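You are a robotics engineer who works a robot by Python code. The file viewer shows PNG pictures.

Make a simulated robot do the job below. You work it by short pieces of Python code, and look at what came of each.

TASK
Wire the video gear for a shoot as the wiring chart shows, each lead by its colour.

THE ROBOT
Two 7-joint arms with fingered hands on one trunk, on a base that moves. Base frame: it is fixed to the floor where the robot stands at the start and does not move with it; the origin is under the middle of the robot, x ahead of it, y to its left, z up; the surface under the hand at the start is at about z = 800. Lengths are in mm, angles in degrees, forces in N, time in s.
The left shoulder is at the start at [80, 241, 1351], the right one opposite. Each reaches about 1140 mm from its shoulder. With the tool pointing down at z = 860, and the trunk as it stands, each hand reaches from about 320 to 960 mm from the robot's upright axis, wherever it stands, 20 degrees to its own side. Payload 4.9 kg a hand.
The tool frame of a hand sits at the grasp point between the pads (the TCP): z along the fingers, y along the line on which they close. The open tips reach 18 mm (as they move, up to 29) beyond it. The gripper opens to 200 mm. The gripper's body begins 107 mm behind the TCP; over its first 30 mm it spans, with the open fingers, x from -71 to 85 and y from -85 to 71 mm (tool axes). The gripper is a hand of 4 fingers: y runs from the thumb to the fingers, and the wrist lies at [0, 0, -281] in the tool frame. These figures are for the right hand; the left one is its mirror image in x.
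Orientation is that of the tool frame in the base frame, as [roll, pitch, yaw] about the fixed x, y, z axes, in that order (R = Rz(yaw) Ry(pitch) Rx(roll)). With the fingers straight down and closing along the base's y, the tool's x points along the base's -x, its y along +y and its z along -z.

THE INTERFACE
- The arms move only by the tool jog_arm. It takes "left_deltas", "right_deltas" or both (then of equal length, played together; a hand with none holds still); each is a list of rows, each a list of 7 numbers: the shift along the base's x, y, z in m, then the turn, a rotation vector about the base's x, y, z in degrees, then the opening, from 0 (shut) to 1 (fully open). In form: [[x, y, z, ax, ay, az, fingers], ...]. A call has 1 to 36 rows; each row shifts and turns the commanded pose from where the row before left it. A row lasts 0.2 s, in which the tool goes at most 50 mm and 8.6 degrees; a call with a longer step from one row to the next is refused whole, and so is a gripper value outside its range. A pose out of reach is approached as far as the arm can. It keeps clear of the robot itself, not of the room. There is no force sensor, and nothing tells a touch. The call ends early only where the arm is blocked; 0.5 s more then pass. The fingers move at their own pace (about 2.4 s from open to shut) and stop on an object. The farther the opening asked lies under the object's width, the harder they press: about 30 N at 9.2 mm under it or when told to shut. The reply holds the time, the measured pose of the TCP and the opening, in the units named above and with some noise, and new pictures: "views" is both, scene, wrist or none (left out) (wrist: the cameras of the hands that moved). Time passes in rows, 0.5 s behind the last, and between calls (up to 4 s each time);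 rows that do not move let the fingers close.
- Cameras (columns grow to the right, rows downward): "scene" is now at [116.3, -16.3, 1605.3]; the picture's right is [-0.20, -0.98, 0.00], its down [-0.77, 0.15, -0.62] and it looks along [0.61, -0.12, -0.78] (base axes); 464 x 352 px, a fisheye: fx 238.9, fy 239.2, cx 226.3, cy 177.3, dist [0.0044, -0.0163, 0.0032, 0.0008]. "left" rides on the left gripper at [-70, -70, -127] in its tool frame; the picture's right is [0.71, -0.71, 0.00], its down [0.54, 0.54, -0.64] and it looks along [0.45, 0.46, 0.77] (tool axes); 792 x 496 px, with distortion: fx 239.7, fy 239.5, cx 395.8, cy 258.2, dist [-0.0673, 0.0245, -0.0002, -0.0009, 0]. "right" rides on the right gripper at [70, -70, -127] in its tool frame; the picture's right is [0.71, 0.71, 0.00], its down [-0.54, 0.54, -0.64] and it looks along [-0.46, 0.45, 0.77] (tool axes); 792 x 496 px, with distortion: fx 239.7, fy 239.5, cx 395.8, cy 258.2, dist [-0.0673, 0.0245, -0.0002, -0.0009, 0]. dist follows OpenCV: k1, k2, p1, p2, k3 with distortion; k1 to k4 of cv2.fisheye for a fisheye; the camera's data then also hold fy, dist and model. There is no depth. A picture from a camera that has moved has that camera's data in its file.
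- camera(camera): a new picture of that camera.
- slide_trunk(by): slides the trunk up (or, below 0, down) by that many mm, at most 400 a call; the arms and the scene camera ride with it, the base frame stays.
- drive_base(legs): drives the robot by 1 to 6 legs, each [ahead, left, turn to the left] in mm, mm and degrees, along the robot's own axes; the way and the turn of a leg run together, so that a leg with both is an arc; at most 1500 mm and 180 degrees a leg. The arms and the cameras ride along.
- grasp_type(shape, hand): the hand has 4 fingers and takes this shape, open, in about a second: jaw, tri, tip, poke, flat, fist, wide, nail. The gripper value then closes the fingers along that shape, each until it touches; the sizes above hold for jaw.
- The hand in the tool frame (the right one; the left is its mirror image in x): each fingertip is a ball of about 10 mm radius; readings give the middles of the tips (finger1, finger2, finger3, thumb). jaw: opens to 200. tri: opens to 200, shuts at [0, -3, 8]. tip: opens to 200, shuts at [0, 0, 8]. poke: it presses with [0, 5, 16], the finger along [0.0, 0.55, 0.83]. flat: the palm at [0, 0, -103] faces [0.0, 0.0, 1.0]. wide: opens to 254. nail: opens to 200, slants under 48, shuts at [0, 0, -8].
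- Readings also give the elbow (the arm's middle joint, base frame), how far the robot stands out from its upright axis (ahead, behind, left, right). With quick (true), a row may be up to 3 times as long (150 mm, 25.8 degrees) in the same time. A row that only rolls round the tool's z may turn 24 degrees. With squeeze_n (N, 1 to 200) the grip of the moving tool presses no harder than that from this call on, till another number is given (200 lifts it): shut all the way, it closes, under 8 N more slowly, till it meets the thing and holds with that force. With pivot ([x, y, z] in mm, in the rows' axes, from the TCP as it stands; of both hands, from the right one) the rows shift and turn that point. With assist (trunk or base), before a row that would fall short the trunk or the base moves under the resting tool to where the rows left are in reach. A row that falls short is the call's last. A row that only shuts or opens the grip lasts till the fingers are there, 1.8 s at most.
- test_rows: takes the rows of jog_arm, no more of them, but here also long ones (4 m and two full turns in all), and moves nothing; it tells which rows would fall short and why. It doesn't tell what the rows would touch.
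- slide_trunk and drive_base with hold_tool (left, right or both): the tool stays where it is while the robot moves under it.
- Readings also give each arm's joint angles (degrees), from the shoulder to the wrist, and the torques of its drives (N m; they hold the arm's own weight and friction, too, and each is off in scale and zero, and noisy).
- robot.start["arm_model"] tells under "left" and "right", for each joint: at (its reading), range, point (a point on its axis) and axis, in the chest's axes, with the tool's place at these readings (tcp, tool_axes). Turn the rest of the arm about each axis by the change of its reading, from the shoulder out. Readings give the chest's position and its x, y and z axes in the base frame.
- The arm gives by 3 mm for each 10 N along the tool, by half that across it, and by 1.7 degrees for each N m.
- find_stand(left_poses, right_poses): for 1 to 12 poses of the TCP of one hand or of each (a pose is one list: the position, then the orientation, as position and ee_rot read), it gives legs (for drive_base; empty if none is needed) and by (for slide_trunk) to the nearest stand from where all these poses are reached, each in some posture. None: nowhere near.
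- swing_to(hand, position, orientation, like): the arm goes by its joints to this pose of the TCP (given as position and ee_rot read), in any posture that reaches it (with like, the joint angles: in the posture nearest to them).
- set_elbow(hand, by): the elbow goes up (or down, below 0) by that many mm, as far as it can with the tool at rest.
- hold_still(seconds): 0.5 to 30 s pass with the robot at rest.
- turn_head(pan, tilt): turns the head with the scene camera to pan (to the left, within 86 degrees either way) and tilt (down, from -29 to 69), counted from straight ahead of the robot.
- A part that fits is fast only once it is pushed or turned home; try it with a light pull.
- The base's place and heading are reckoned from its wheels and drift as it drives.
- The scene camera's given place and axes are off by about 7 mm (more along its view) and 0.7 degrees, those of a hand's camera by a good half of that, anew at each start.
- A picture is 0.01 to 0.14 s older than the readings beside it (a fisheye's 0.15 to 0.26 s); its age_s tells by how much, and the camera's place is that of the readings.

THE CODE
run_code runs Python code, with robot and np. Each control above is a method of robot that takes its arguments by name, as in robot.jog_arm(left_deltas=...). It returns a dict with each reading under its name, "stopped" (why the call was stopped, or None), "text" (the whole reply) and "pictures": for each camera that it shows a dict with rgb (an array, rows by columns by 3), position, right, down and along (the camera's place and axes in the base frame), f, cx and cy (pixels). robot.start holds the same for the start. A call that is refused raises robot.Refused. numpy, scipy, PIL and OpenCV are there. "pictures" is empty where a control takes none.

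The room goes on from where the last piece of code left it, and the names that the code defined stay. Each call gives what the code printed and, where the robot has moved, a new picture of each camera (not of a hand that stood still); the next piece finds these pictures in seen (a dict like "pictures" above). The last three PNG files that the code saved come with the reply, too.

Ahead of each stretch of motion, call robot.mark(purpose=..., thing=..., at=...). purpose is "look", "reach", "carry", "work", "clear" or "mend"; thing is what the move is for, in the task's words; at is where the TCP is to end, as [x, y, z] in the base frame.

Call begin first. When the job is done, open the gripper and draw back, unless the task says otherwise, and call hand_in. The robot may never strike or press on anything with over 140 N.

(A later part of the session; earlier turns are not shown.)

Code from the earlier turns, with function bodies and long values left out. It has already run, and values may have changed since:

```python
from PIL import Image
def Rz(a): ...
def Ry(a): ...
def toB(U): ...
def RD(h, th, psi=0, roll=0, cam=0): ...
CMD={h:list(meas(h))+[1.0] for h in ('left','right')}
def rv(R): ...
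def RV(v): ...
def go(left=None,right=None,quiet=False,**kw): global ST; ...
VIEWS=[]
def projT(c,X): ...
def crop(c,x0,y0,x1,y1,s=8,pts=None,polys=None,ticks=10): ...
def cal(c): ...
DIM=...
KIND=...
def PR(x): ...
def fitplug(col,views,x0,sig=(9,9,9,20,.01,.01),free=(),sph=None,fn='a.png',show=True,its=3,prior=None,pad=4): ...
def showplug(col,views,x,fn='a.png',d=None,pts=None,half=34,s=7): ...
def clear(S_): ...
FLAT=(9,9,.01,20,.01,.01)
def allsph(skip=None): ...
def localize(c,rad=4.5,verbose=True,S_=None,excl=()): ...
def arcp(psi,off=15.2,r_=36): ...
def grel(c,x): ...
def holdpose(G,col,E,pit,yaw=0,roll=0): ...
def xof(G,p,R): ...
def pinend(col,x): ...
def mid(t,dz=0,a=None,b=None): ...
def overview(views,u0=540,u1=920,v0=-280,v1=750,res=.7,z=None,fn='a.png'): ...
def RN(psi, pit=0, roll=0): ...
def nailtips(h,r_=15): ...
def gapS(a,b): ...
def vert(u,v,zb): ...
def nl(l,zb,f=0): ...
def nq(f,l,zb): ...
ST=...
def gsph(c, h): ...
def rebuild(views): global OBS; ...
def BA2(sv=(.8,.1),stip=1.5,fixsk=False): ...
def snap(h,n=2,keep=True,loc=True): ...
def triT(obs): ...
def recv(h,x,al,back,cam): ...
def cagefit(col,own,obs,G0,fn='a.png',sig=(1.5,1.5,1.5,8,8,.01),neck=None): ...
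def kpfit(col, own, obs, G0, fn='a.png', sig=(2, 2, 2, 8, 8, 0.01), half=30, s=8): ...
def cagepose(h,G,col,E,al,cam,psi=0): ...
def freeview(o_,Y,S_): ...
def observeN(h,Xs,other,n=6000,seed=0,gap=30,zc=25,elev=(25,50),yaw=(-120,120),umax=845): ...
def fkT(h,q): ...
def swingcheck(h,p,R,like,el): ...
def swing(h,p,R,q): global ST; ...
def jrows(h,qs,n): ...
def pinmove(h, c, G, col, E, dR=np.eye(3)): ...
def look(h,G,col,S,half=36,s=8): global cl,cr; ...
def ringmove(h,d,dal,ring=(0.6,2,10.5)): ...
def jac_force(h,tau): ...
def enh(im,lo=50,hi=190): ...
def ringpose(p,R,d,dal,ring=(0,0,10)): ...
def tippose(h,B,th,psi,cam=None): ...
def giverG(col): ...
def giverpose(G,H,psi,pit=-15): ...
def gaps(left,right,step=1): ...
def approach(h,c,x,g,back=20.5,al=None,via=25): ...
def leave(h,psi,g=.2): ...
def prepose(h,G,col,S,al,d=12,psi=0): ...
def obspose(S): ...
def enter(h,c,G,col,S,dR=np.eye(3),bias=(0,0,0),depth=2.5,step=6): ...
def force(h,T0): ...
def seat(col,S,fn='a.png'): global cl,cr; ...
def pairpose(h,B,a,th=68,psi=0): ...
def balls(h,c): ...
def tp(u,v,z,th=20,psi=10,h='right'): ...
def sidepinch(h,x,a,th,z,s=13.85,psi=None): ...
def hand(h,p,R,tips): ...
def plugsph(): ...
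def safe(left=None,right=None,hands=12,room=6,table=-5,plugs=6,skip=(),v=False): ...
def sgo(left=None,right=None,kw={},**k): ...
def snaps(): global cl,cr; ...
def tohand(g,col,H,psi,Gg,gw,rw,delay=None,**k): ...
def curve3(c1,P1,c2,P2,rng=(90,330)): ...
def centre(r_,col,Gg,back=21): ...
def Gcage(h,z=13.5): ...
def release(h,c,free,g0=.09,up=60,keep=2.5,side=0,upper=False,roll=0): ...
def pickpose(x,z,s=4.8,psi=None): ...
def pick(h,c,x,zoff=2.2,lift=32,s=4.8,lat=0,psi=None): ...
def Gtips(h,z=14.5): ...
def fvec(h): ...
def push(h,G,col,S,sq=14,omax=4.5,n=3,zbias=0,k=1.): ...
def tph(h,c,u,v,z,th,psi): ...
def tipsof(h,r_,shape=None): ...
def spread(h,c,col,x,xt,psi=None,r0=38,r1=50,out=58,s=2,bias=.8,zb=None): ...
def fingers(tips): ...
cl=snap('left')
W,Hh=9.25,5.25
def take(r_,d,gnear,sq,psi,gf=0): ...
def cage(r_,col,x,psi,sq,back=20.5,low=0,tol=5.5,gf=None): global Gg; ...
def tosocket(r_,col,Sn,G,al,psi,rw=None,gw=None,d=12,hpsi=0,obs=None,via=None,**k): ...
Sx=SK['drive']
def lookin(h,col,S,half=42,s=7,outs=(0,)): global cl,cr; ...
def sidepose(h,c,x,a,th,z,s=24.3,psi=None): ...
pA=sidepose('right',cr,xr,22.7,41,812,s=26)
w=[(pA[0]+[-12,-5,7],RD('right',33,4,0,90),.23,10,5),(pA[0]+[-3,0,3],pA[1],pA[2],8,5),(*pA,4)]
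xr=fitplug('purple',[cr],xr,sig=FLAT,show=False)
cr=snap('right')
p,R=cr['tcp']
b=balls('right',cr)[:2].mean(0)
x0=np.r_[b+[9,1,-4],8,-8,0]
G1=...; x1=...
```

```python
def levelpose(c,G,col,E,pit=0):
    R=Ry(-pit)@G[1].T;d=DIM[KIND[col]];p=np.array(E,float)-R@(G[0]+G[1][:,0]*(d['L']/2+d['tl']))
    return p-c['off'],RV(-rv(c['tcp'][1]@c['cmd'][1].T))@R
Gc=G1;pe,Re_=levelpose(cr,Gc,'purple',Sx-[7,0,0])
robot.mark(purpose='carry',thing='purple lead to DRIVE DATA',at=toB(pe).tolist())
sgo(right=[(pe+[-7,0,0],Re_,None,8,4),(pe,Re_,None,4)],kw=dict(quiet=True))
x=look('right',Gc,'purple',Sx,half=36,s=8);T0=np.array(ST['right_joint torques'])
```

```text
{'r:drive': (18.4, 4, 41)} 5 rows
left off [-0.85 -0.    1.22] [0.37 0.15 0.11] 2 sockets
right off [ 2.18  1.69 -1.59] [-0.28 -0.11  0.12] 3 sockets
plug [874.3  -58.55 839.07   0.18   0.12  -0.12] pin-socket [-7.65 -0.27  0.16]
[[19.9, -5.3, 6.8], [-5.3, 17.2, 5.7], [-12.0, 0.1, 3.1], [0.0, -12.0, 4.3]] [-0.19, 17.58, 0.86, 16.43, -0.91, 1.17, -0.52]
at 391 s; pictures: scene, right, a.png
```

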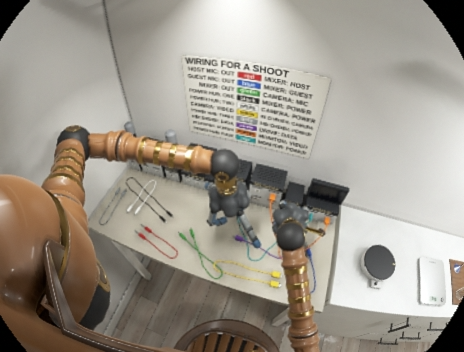

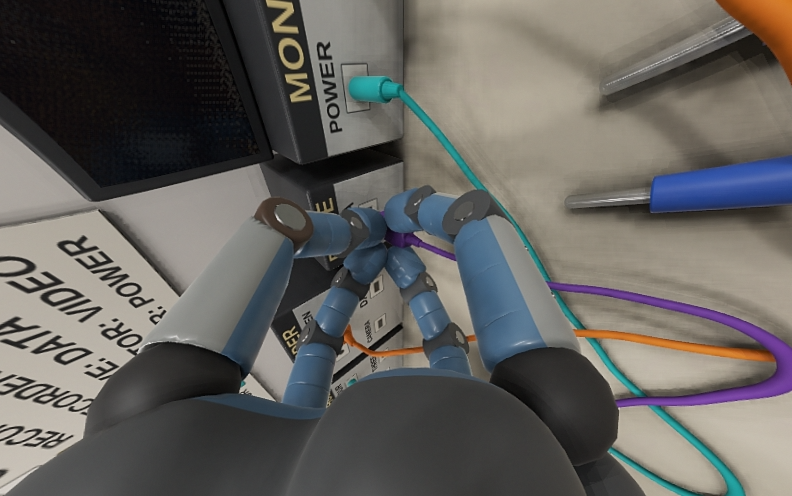

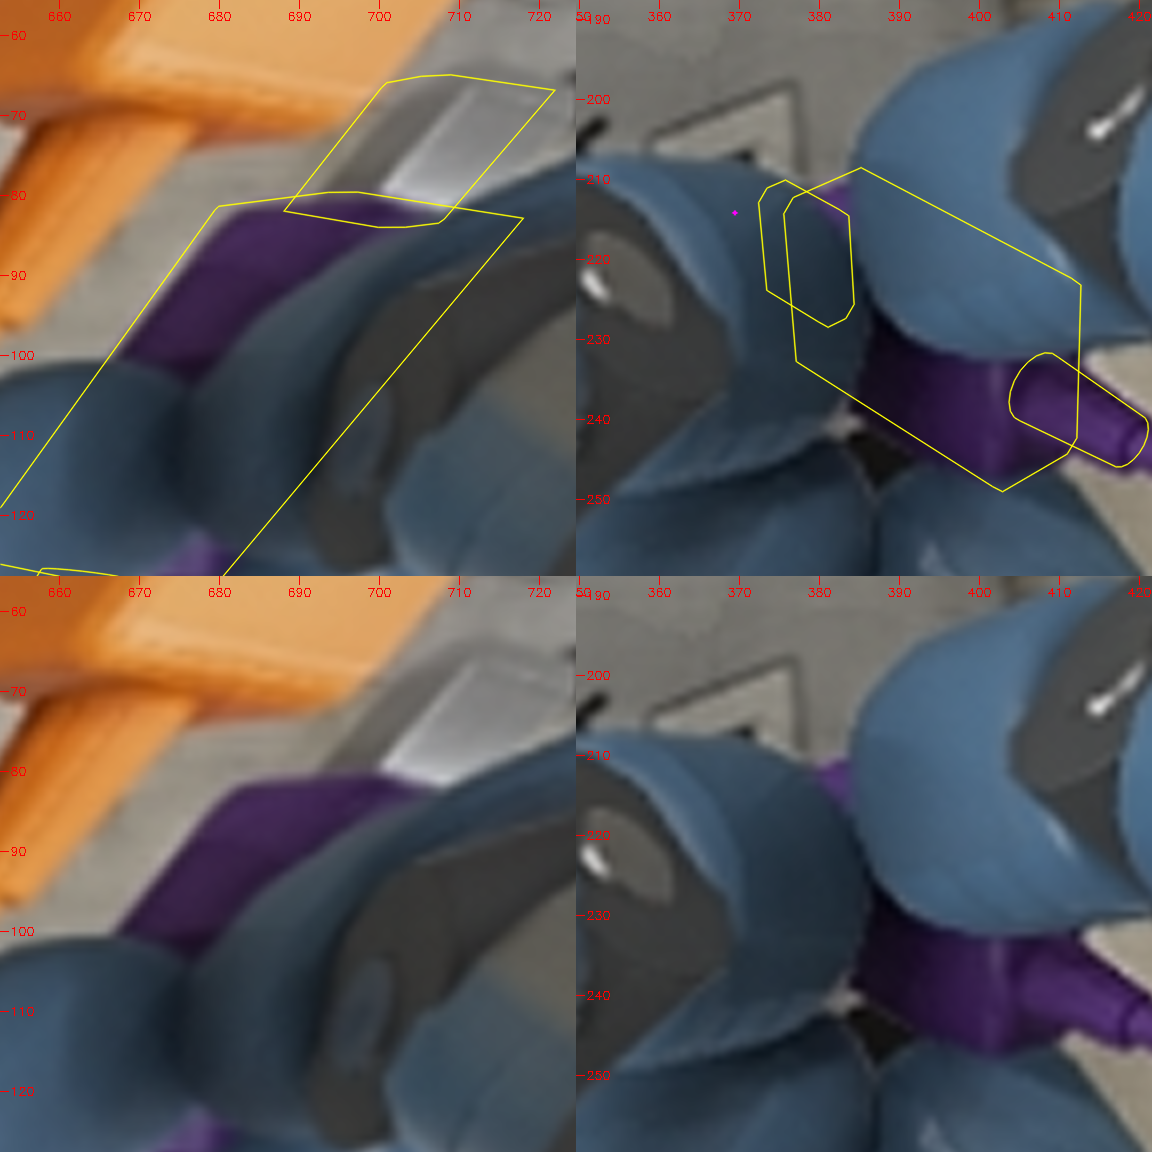

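```python
x1,G1=kpfit('purple',cr,[(cr,(-27.5,W,Hh),(402,248),.7),(cr,-38.5,(419,243.5),.7),(cr,-27.5,(406.5,237),1),(cr,(0,-W,-Hh),(385,209.5),1.2),(cl,(0,W,-Hh),(681.5,82),.8),(cl,(8,6,2.25),(712.3,65.3),.7),(cl,(8,6,-2.25),(704.5,65.5),1),(cl,(8,-6,2.25),(725,68),1.2),(cl,(0,6,2.25),(699.5,80.5),1)],Gc,sig=(2,1,2,3,6,2),half=36,s=8)
print(pinend('purple',x1)-Sx,[k for k,_ in cl['ob']],[k for k,_ in cr['ob']])
cc=cal(cl);rr=lambda a,b:projT(cc,Sx+np.array([[0,a,b],[0,-a,b],[0,-a,-b],[0,a,-b]]))
Image.fromarray(crop(cc,690,30,760,90,14,polys=[rr(6.7,2.9),rr(11.7,8.8)])).save('b.png')
```

```text
res [-0.32  0.9   0.08 -0.29  0.22 -0.34  0.17 -0.56  0.09 -0.32  0.01 -0.19 -0.33  0.23  0.62  0.03 -0.51  0.24] plug [873.91 -59.16 839.88  -1.52   2.43   1.64] 
 in hand: centre [ 5.19  2.82 18.71] axis [-49.1  -50.22  71.19] pin end [-5.49 -8.1  34.2 ] | pin at [895.64 -59.74 840.8 ]
[-8.07 -1.52  1.85] ['rDATA', 'drive'] ['THREE', 'rCAMERA', 'rDATA']
at 391 s; pictures: a.png, b.png
```

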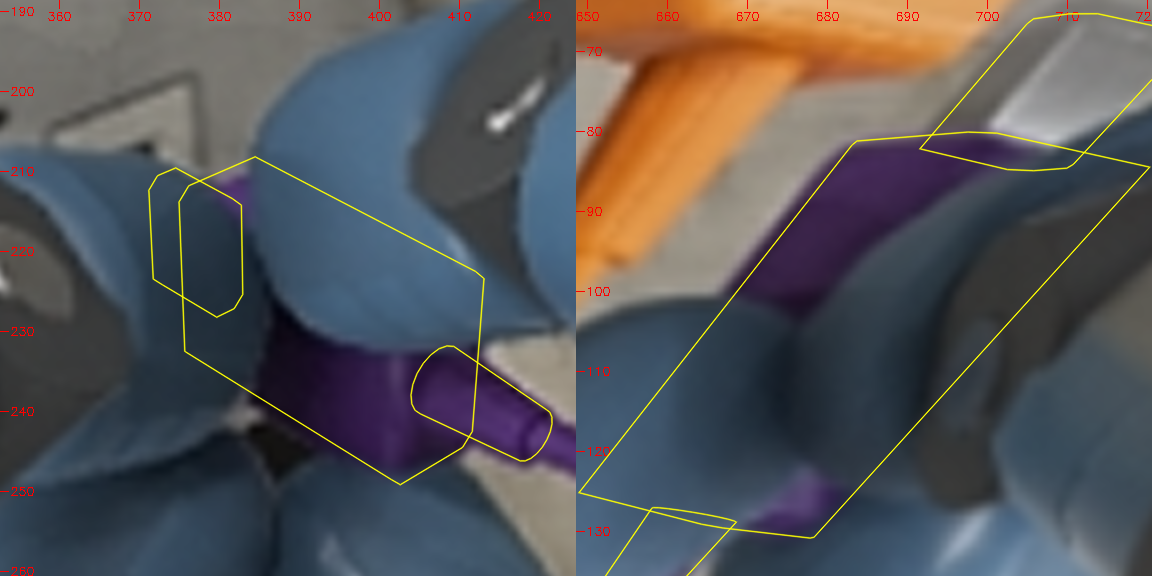

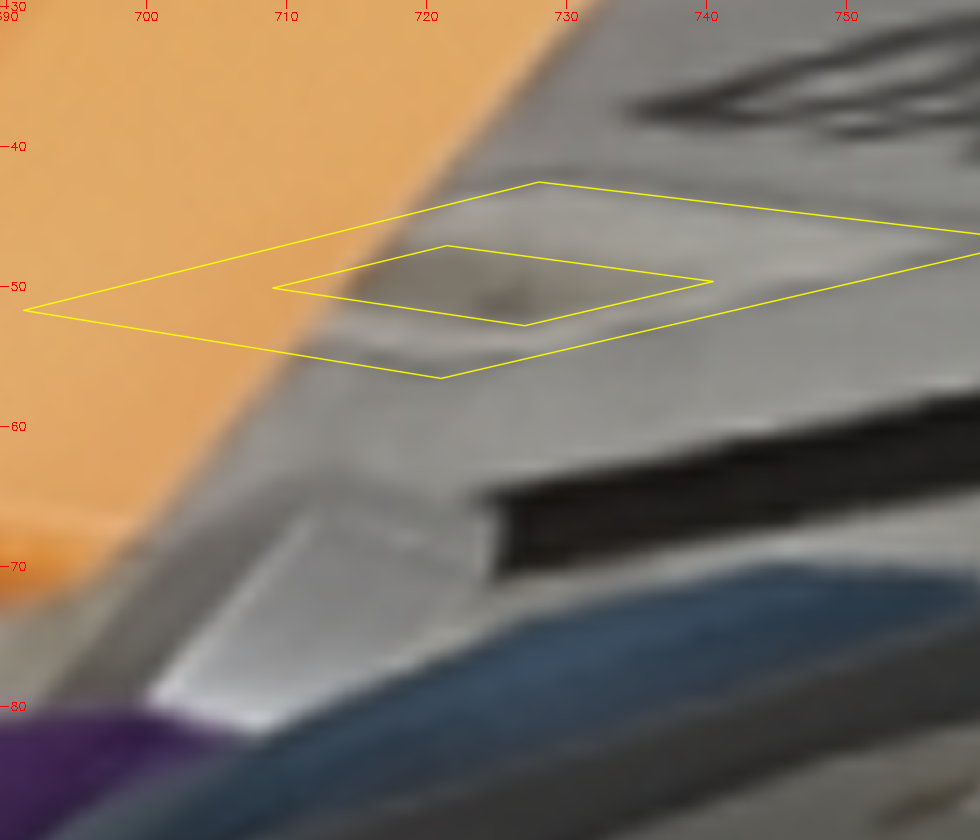

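```python
Gc=G1
robot.mark(purpose='work',thing='purple plug into DRIVE DATA',at=toB(CMD['right'][0]+[16,1,-1]).tolist())
enter('right',cr,Gc,'purple',Sx,Ry(2)@Rz(.8),bias=(0,-.5,0),depth=4)
x=look('right',Gc,'purple',Sx,half=36,s=8);print(fvec('right').round(1))
```

```text
right off [ 1.52  1.72 -1.99] [ 0.02 -0.11  0.07] 4 sockets
before entry [-3.65  0.08  0.09]
left off [-1.18 -0.06  1.18] [0.37 0.13 0.1 ] 1 sockets
right off [-0.74  1.61 -2.15] [ 0.    0.14 -0.04] 3 sockets
plug [883.62 -58.55 838.59  -0.89   0.18   1.89] pin-socket [ 1.66 -0.67 -0.29]
[[19.1, -4.9, 6.1], [-5.3, 17.2, 5.7], [-12.0, 0.1, 3.1], [0.0, -12.0, 4.3]] [1.24, 23.12, 0.31, 14.94, -1.21, 1.67, -0.35]
[-13.4  -3.6   3.1]
at 393 s; pictures: scene, right, a.png
```

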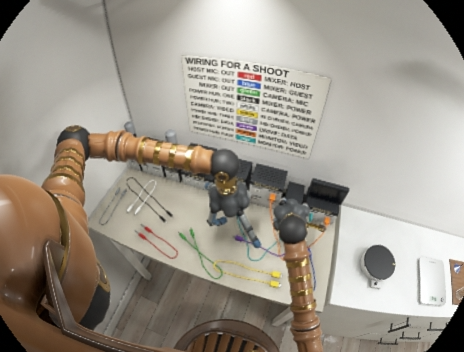

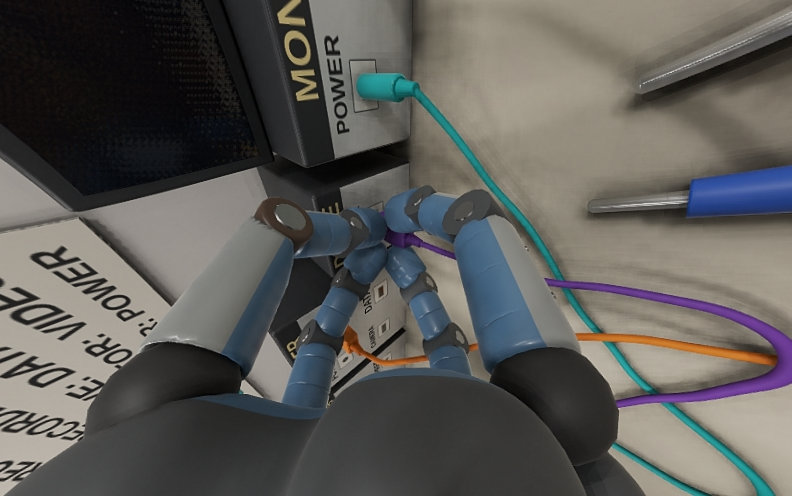

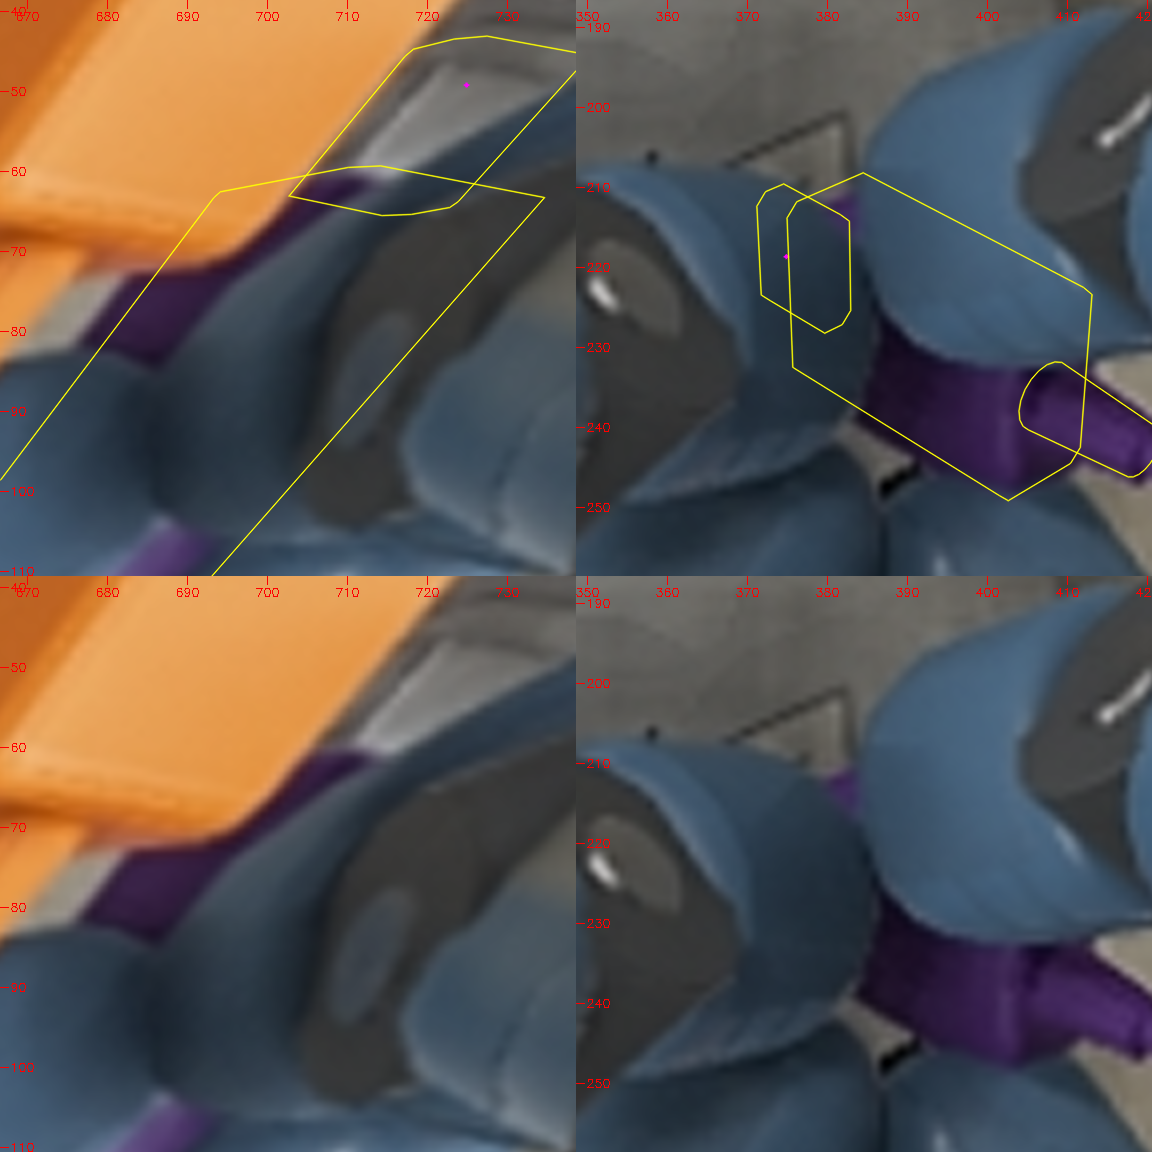

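```python
c2=snap('left',6);cc=cal(c2);cprev=cal([c for c in VIEWS if c['h']=='left'][-3])
rr=lambda c,a,b:projT(c,Sx+np.array([[0,a,b],[0,-a,b],[0,-a,-b],[0,a,-b]]))
print(rr(cc,6.7,2.9))
Image.fromarray(np.vstack([np.hstack([enh(crop(cc,700,35,755,72,12),60,170),enh(crop(cc,700,35,755,72,12,polys=[rr(cc,6.7,2.9)]),60,170)]),np.hstack([enh(crop(cprev,700,35,755,72,12),60,170),enh(crop(cprev,688,55,743,92,12),60,170)])])).save('b.png')
```

```text
left off [-1.1  -0.01  1.22] [0.37 0.13 0.1 ] 1 sockets
[[721.79  46.47]
 [740.85  49.02]
 [727.34  52.22]
 [709.32  49.54]]
at 396 s; pictures: b.png
```

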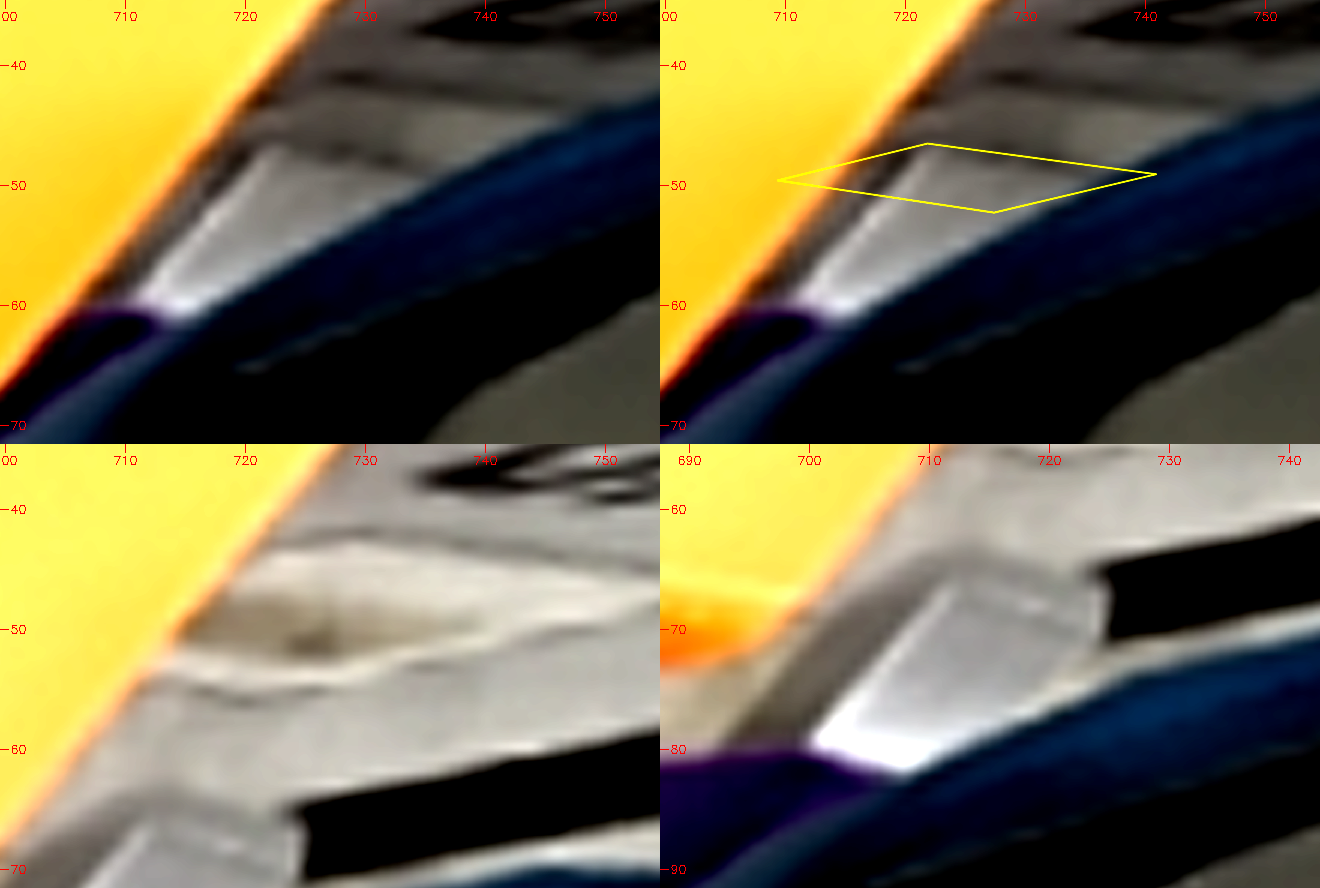

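```python
p,R,g=CMD['right']
go(right=[(p,R,None),(p+[4,.4,0.3],R,None,1.4)],squeeze_n=13,quiet=True)
x=look('right',Gc,'purple',Sx,half=36,s=8);print(fvec('right').round(1))
```

```text
left off [-0.91 -0.13  1.05] [0.37 0.14 0.1 ] 1 sockets
right off [ 0.27  2.15 -1.82] [-0.04  0.22 -0.13] 3 sockets
plug [888.6  -57.64 839.2   -0.98   0.1    1.85] pin-socket [6.64 0.21 0.29]
[[15.8, -5.2, 4.7], [-5.6, 15.9, 6.3], [-8.5, 0.9, 2.4], [0.0, -11.6, 3.0]] [1.34, 22.77, 1.46, 16.31, -1.45, 1.72, -0.3]
[-10.   -1.4   0.5]
at 400 s; pictures: scene, right, a.png
```

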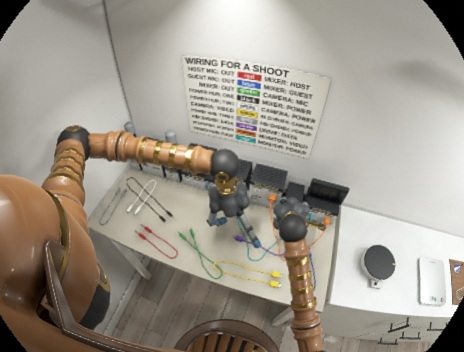

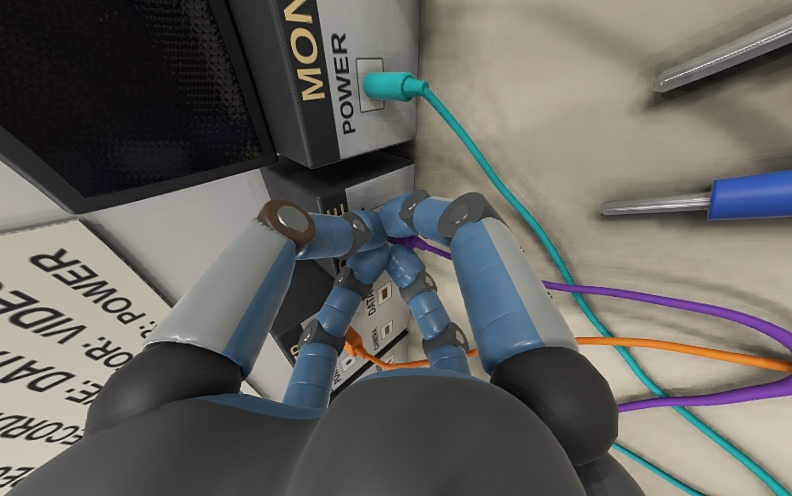

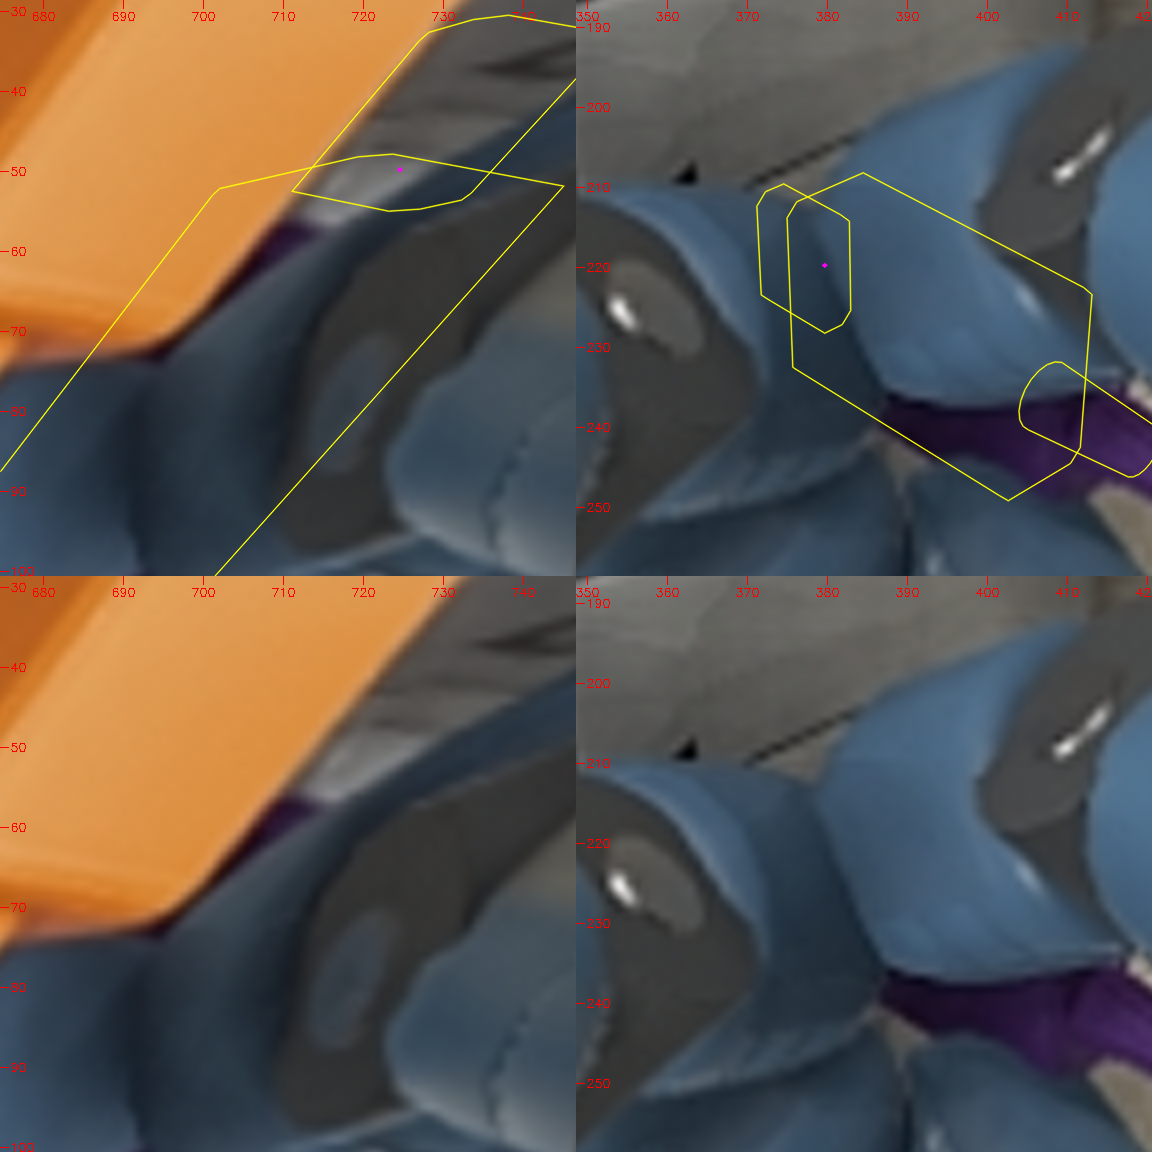

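```python
G0=grel(cr,np.r_[Sx-[18.2,0,0],0,0,0])
Image.fromarray(np.hstack([enh(crop(cal(cr),380,215,440,275,10),10,130),enh(crop(cal(cl),650,40,740,130,7),10,160)[:600]])).save('b.png')
showplug('purple',[cl,cr],xof(G0,*cr['tcp']),half=40,s=8);print(balls('right',cr)-Sx)
```

```text
[[-26.5  -12.61   8.58]
 [-24.94  17.44   8.03]
 [-18.93   8.67  19.67]
 [-16.65  -6.23  21.06]]
at 400 s; pictures: b.png, a.png
```

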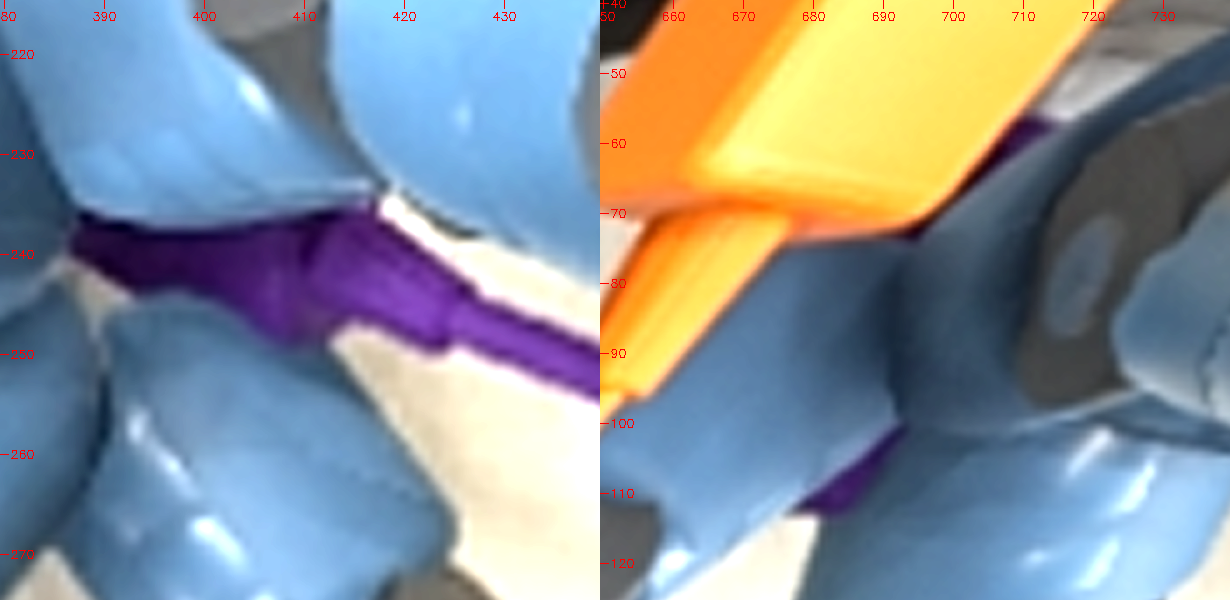

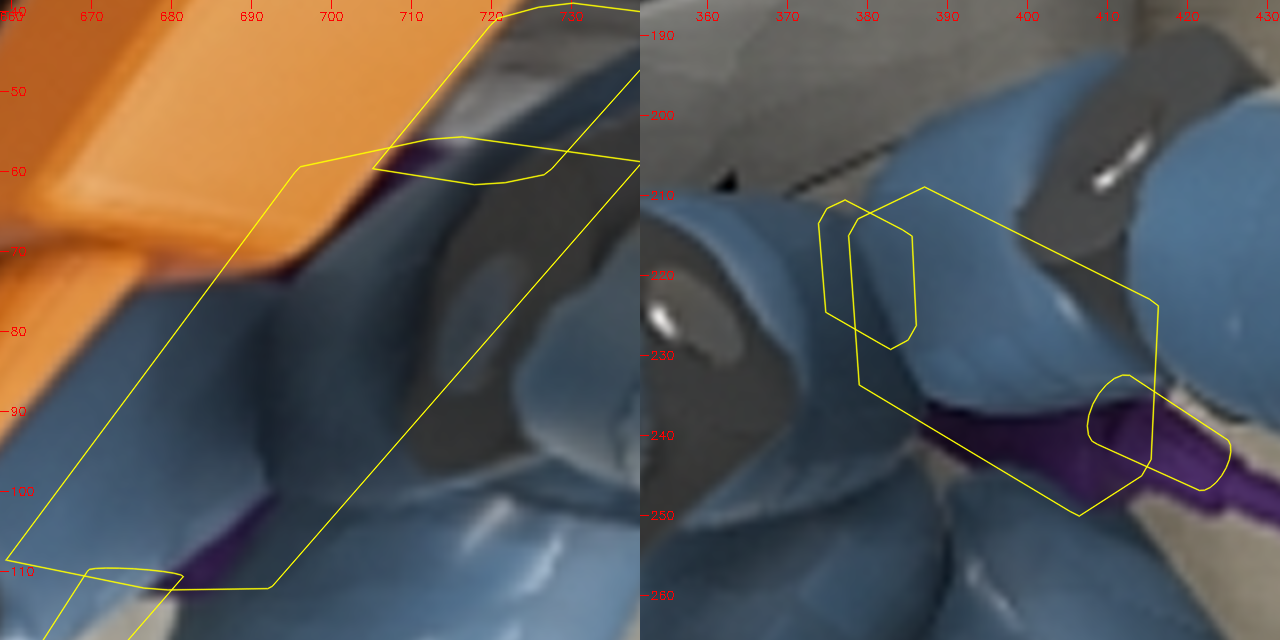

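```python
p,R,g=CMD['right'];pr_=(15.5,15.5,8)
w=[(p+[0,-1,2],R,.21,3),(p+[-2.5,-1.5,5.5],R,.21,5),(*ringpose(p,R,[-7,-2,7],-4,pr_),.21,7,5),(*ringpose(p,R,[-16,-2,7],-12,pr_),.21,8,5)]
sgo(right=w,kw=dict(squeeze_n=200,quiet=True),room=-6)
lookin('right','purple',Sx);print(balls('right',cr)-Sx)
```

```text
{'r:rec': (7.2, 0, 44), 'r:drive': (-6.5, 0, 36), 'r:mon': (2.8, 0, 59)} 5 rows
Traceback (most recent call last):
  File "code225", line 3, in <module>
    sgo(right=w,kw=dict(squeeze_n=200,quiet=True),room=-6)
    ~~~^^^^^^^^^^^^^^^^^^^^^^^^^^^^^^^^^^^^^^^^^^^^^^^^^^^
  File "code151", line 35, in sgo
    safe(left,right,**k);return go(left=left,right=right,**kw)
    ~~~~^^^^^^^^^^^^^^^^
  File "code151", line 33, in safe
    if bad: raise RuntimeError(str(bad))
            ^^^^^^^^^^^^^^^^^^^^^^^^^^^^
RuntimeError: {('r', 'drive'): (-6.5, 0, 36)}
at 402 s; pictures: scene
```

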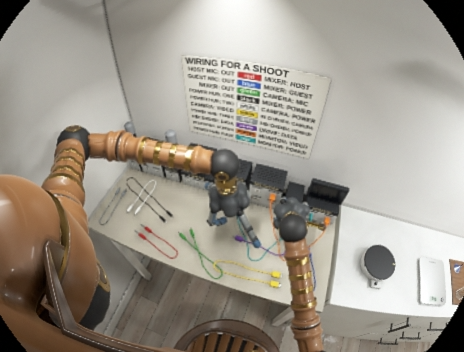

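```python
w=[(p+[-.5,-1,2.5],R,.135,3),(p+[-4,-1.5,5.5],R,.18,5),(*ringpose(p,R,[-8,-2,7],-4,pr_),.21,7,5),(*ringpose(p,R,[-16,-2,7],-12,pr_),.21,8,5)]
sgo(right=w,kw=dict(squeeze_n=200,quiet=True),room=-3)
lookin('right','purple',Sx);print(balls('right',cr)-Sx)
```

```text
{'r:rec': (11.2, 0, 45), 'r:drive': (-2.7, 0, 41), 'r:mon': (7.1, 1, 59)} 5 rows
left off [-1.24 -0.01  1.3 ] [0.37 0.13 0.1 ] 1 sockets
right off [ 0.11  0.29 -0.62] [ 0.02  0.07 -0.12] 6 sockets
force [4.4 1.  1.3] ring [-38.8  -1.7  23. ] r [30.8 31.1 31.4 31.1] tilt 32.3
[[-51.04 -23.14   4.61]
 [-49.87  20.35   4.14]
 [-27.28  20.32  42.24]
 [-26.98 -24.15  41.09]]
at 405 s; pictures: scene, right, a.png
```

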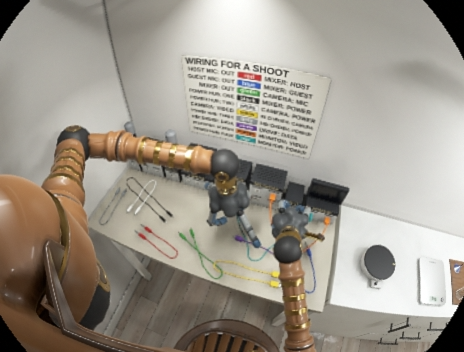

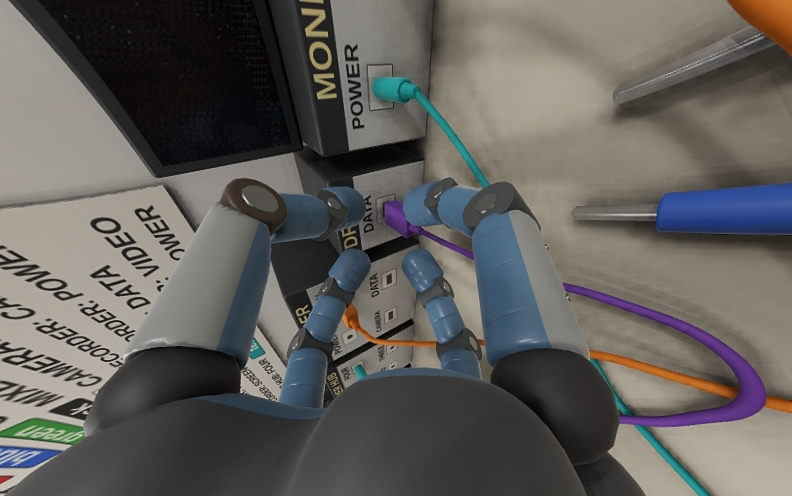

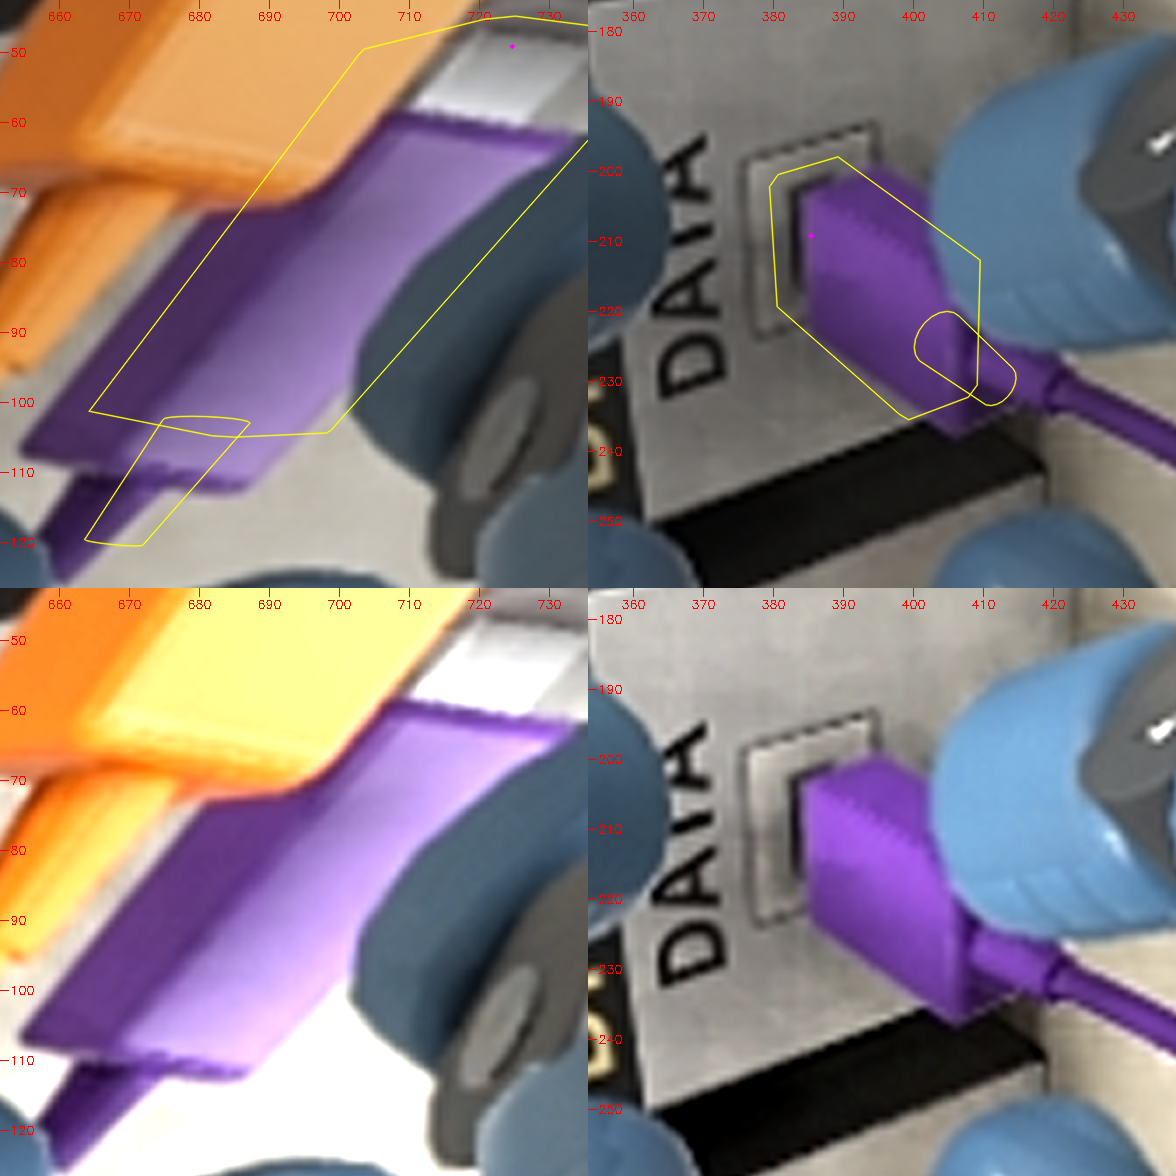

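```python
x0=np.r_[Sx-[18.5,0,2.5],0,8,0]
xs,_=kpfit('purple',cr,[(cl,(-27.5,W,-Hh),(654,107.5),.8),(cl,(-27.5,-W,Hh),(687,113),.8),(cl,(-27.5,W,Hh),(669,110),1),(cl,(0,W,Hh),(708,58.5),1),(cr,(-27.5,W,Hh),(406,238),.6),(cr,(0,W,Hh),(384.7,223),.6),(cr,(0,-W,Hh),(384.3,203.5),.6),(cr,(0,-W,-Hh),(395,199.3),.6),(cr,-38.5,(421,230.5),.8)],grel(cr,x0),sig=(4,3,3,10,10,6),half=40,s=7,fn='b.png')
rear=xs[:3]-13.75*PR(xs)[:,0];print('pin',pinend('purple',xs)-Sx,'rear',rear-Sx)
off=np.array([1,.3,-.3])
pb=pairpose('right',rear+[-13,0,0]-off,14.2,70,0)
w=[(*pairpose('right',rear+[-16,0,3]-off,17,64,0),8,6),(*pb,4,6),(None,None,None)]
robot.mark(purpose='work',thing='purple plug in DRIVE DATA, pushed home',at=toB(pb[0]+[12,0,3]).tolist())
sgo(right=w,kw=dict(quiet=True));lookin('right','purple',Sx);print(balls('right',cr)-rear);T0=np.array(ST['right_joint torques'])
```

```text
res [-0.21  0.41  0.24 -0.11 -0.69 -0.1   0.47 -0.09 -0.2  -0.33  0.3   0.21  0.04 -0.25 -0.04  0.21 -0.03  0.17] plug [884.96 -58.16 836.39   1.77   4.58   1.55] 
 in hand: centre [ 6.69  8.79 38.31] axis [-45.09 -39.75  79.91] pin end [-3.12  0.14 55.69] | pin at [906.63 -57.5  838.13]
pin [ 2.93  0.72 -0.82] rear [-32.44  -0.37  -3.66]
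{'r:table': (9.5, 3, 12), 'r:drive': (21.9, 0, 36)} 5 rows
left off [-0.95 -0.06  1.12] [0.37 0.14 0.1 ] 1 sockets
right off [ 0.75  1.26 -1.33] [-0.23  0.04 -0.25] 3 sockets
force [14.4  2.7 -1.4] ring [-40.4   0.5   8.3] r [19.5 20.5 19.1 20.2] tilt 20.0
[[-12.87 -12.7   -0.93]
 [-12.21  15.51  -1.62]
 [ -3.14  14.45  24.73]
 [ -3.47 -13.62  25.45]]
at 407 s; pictures: scene, right, b.png, a.png
```

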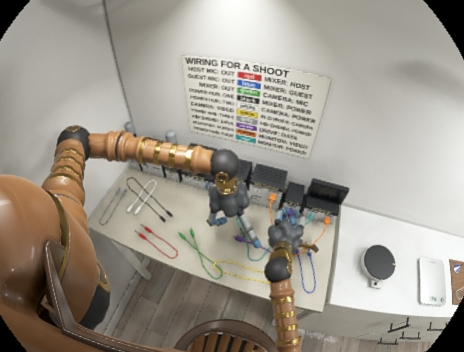

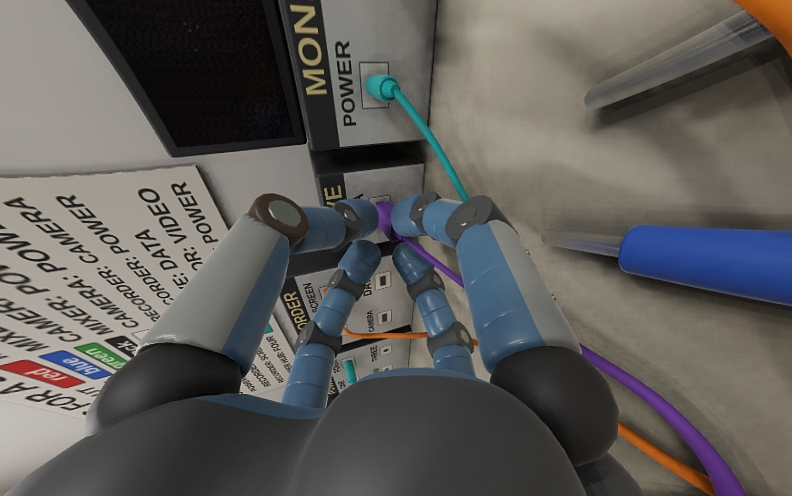

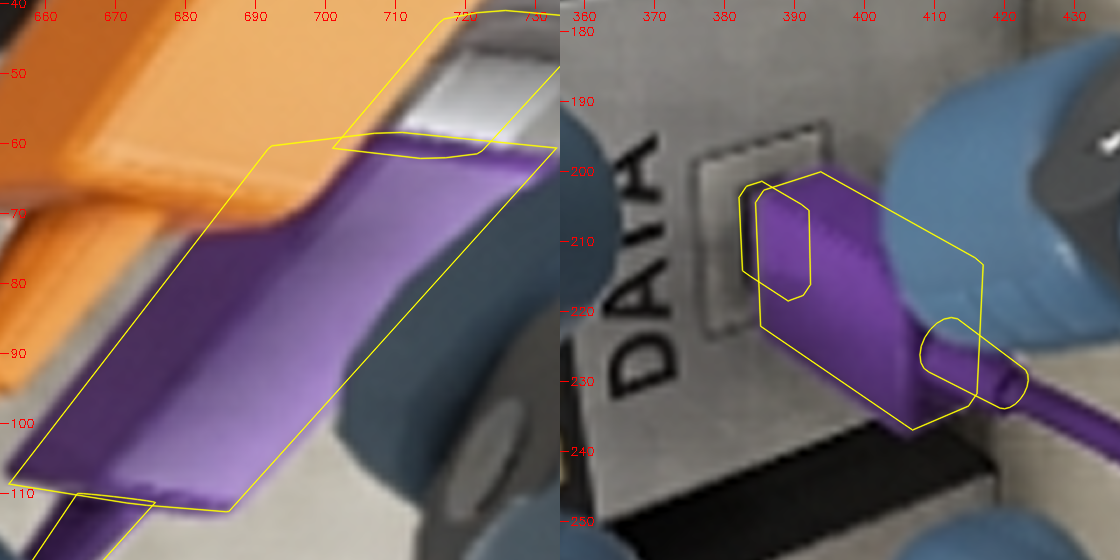

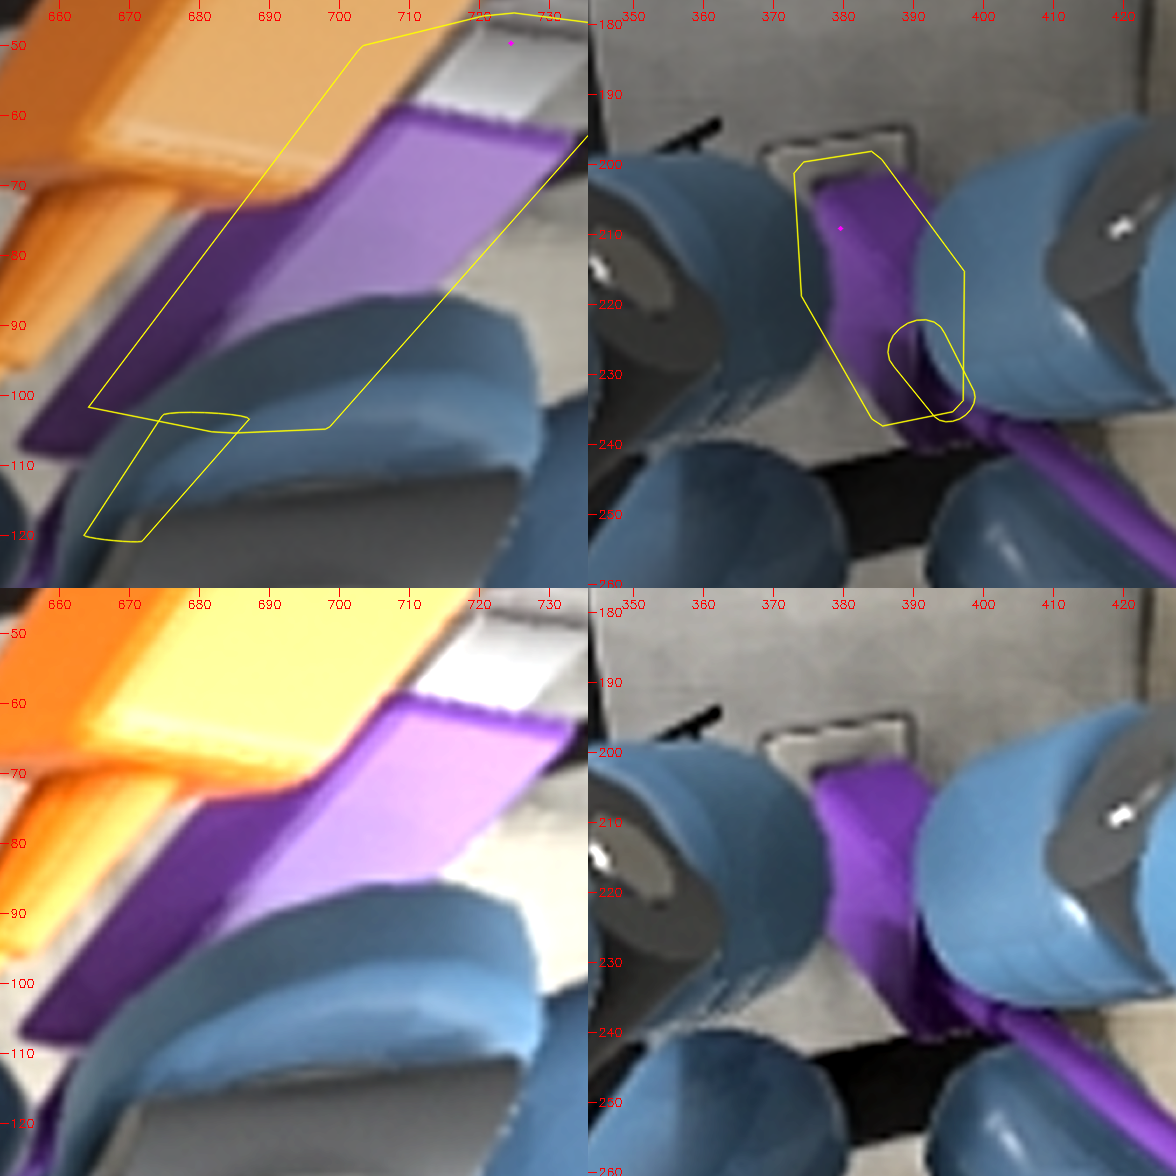

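```python
p,R,g=CMD['right']
go(right=[(p+[2,-2.2,1],R,None,3),(p+[5.5,-2,1.5],R,None,2),(p+[8.5,-1.6,5],R,None,2.4),(p+[14,-1.6,5.5],R,None,2)],quiet=True)
lookin('right','purple',Sx);print(balls('right',cr)-Sx)
```

```text
left off [-1.49  0.32  1.35] [0.36 0.12 0.1 ] 1 sockets
right off [-4.19  4.79 -2.91] [0.18 0.78 0.6 ] 4 sockets
force [-16.2   4.3  -3.9] ring [-31.3   3.2  11.7] r [19.5 22.9 19.1 20.2] tilt 20.8
[[-36.26 -10.97  -0.8 ]
 [-35.64  19.45  -2.72]
 [-26.6   16.13  24.94]
 [-26.51 -11.94  25.45]]
at 409 s; pictures: scene, right, a.png
```

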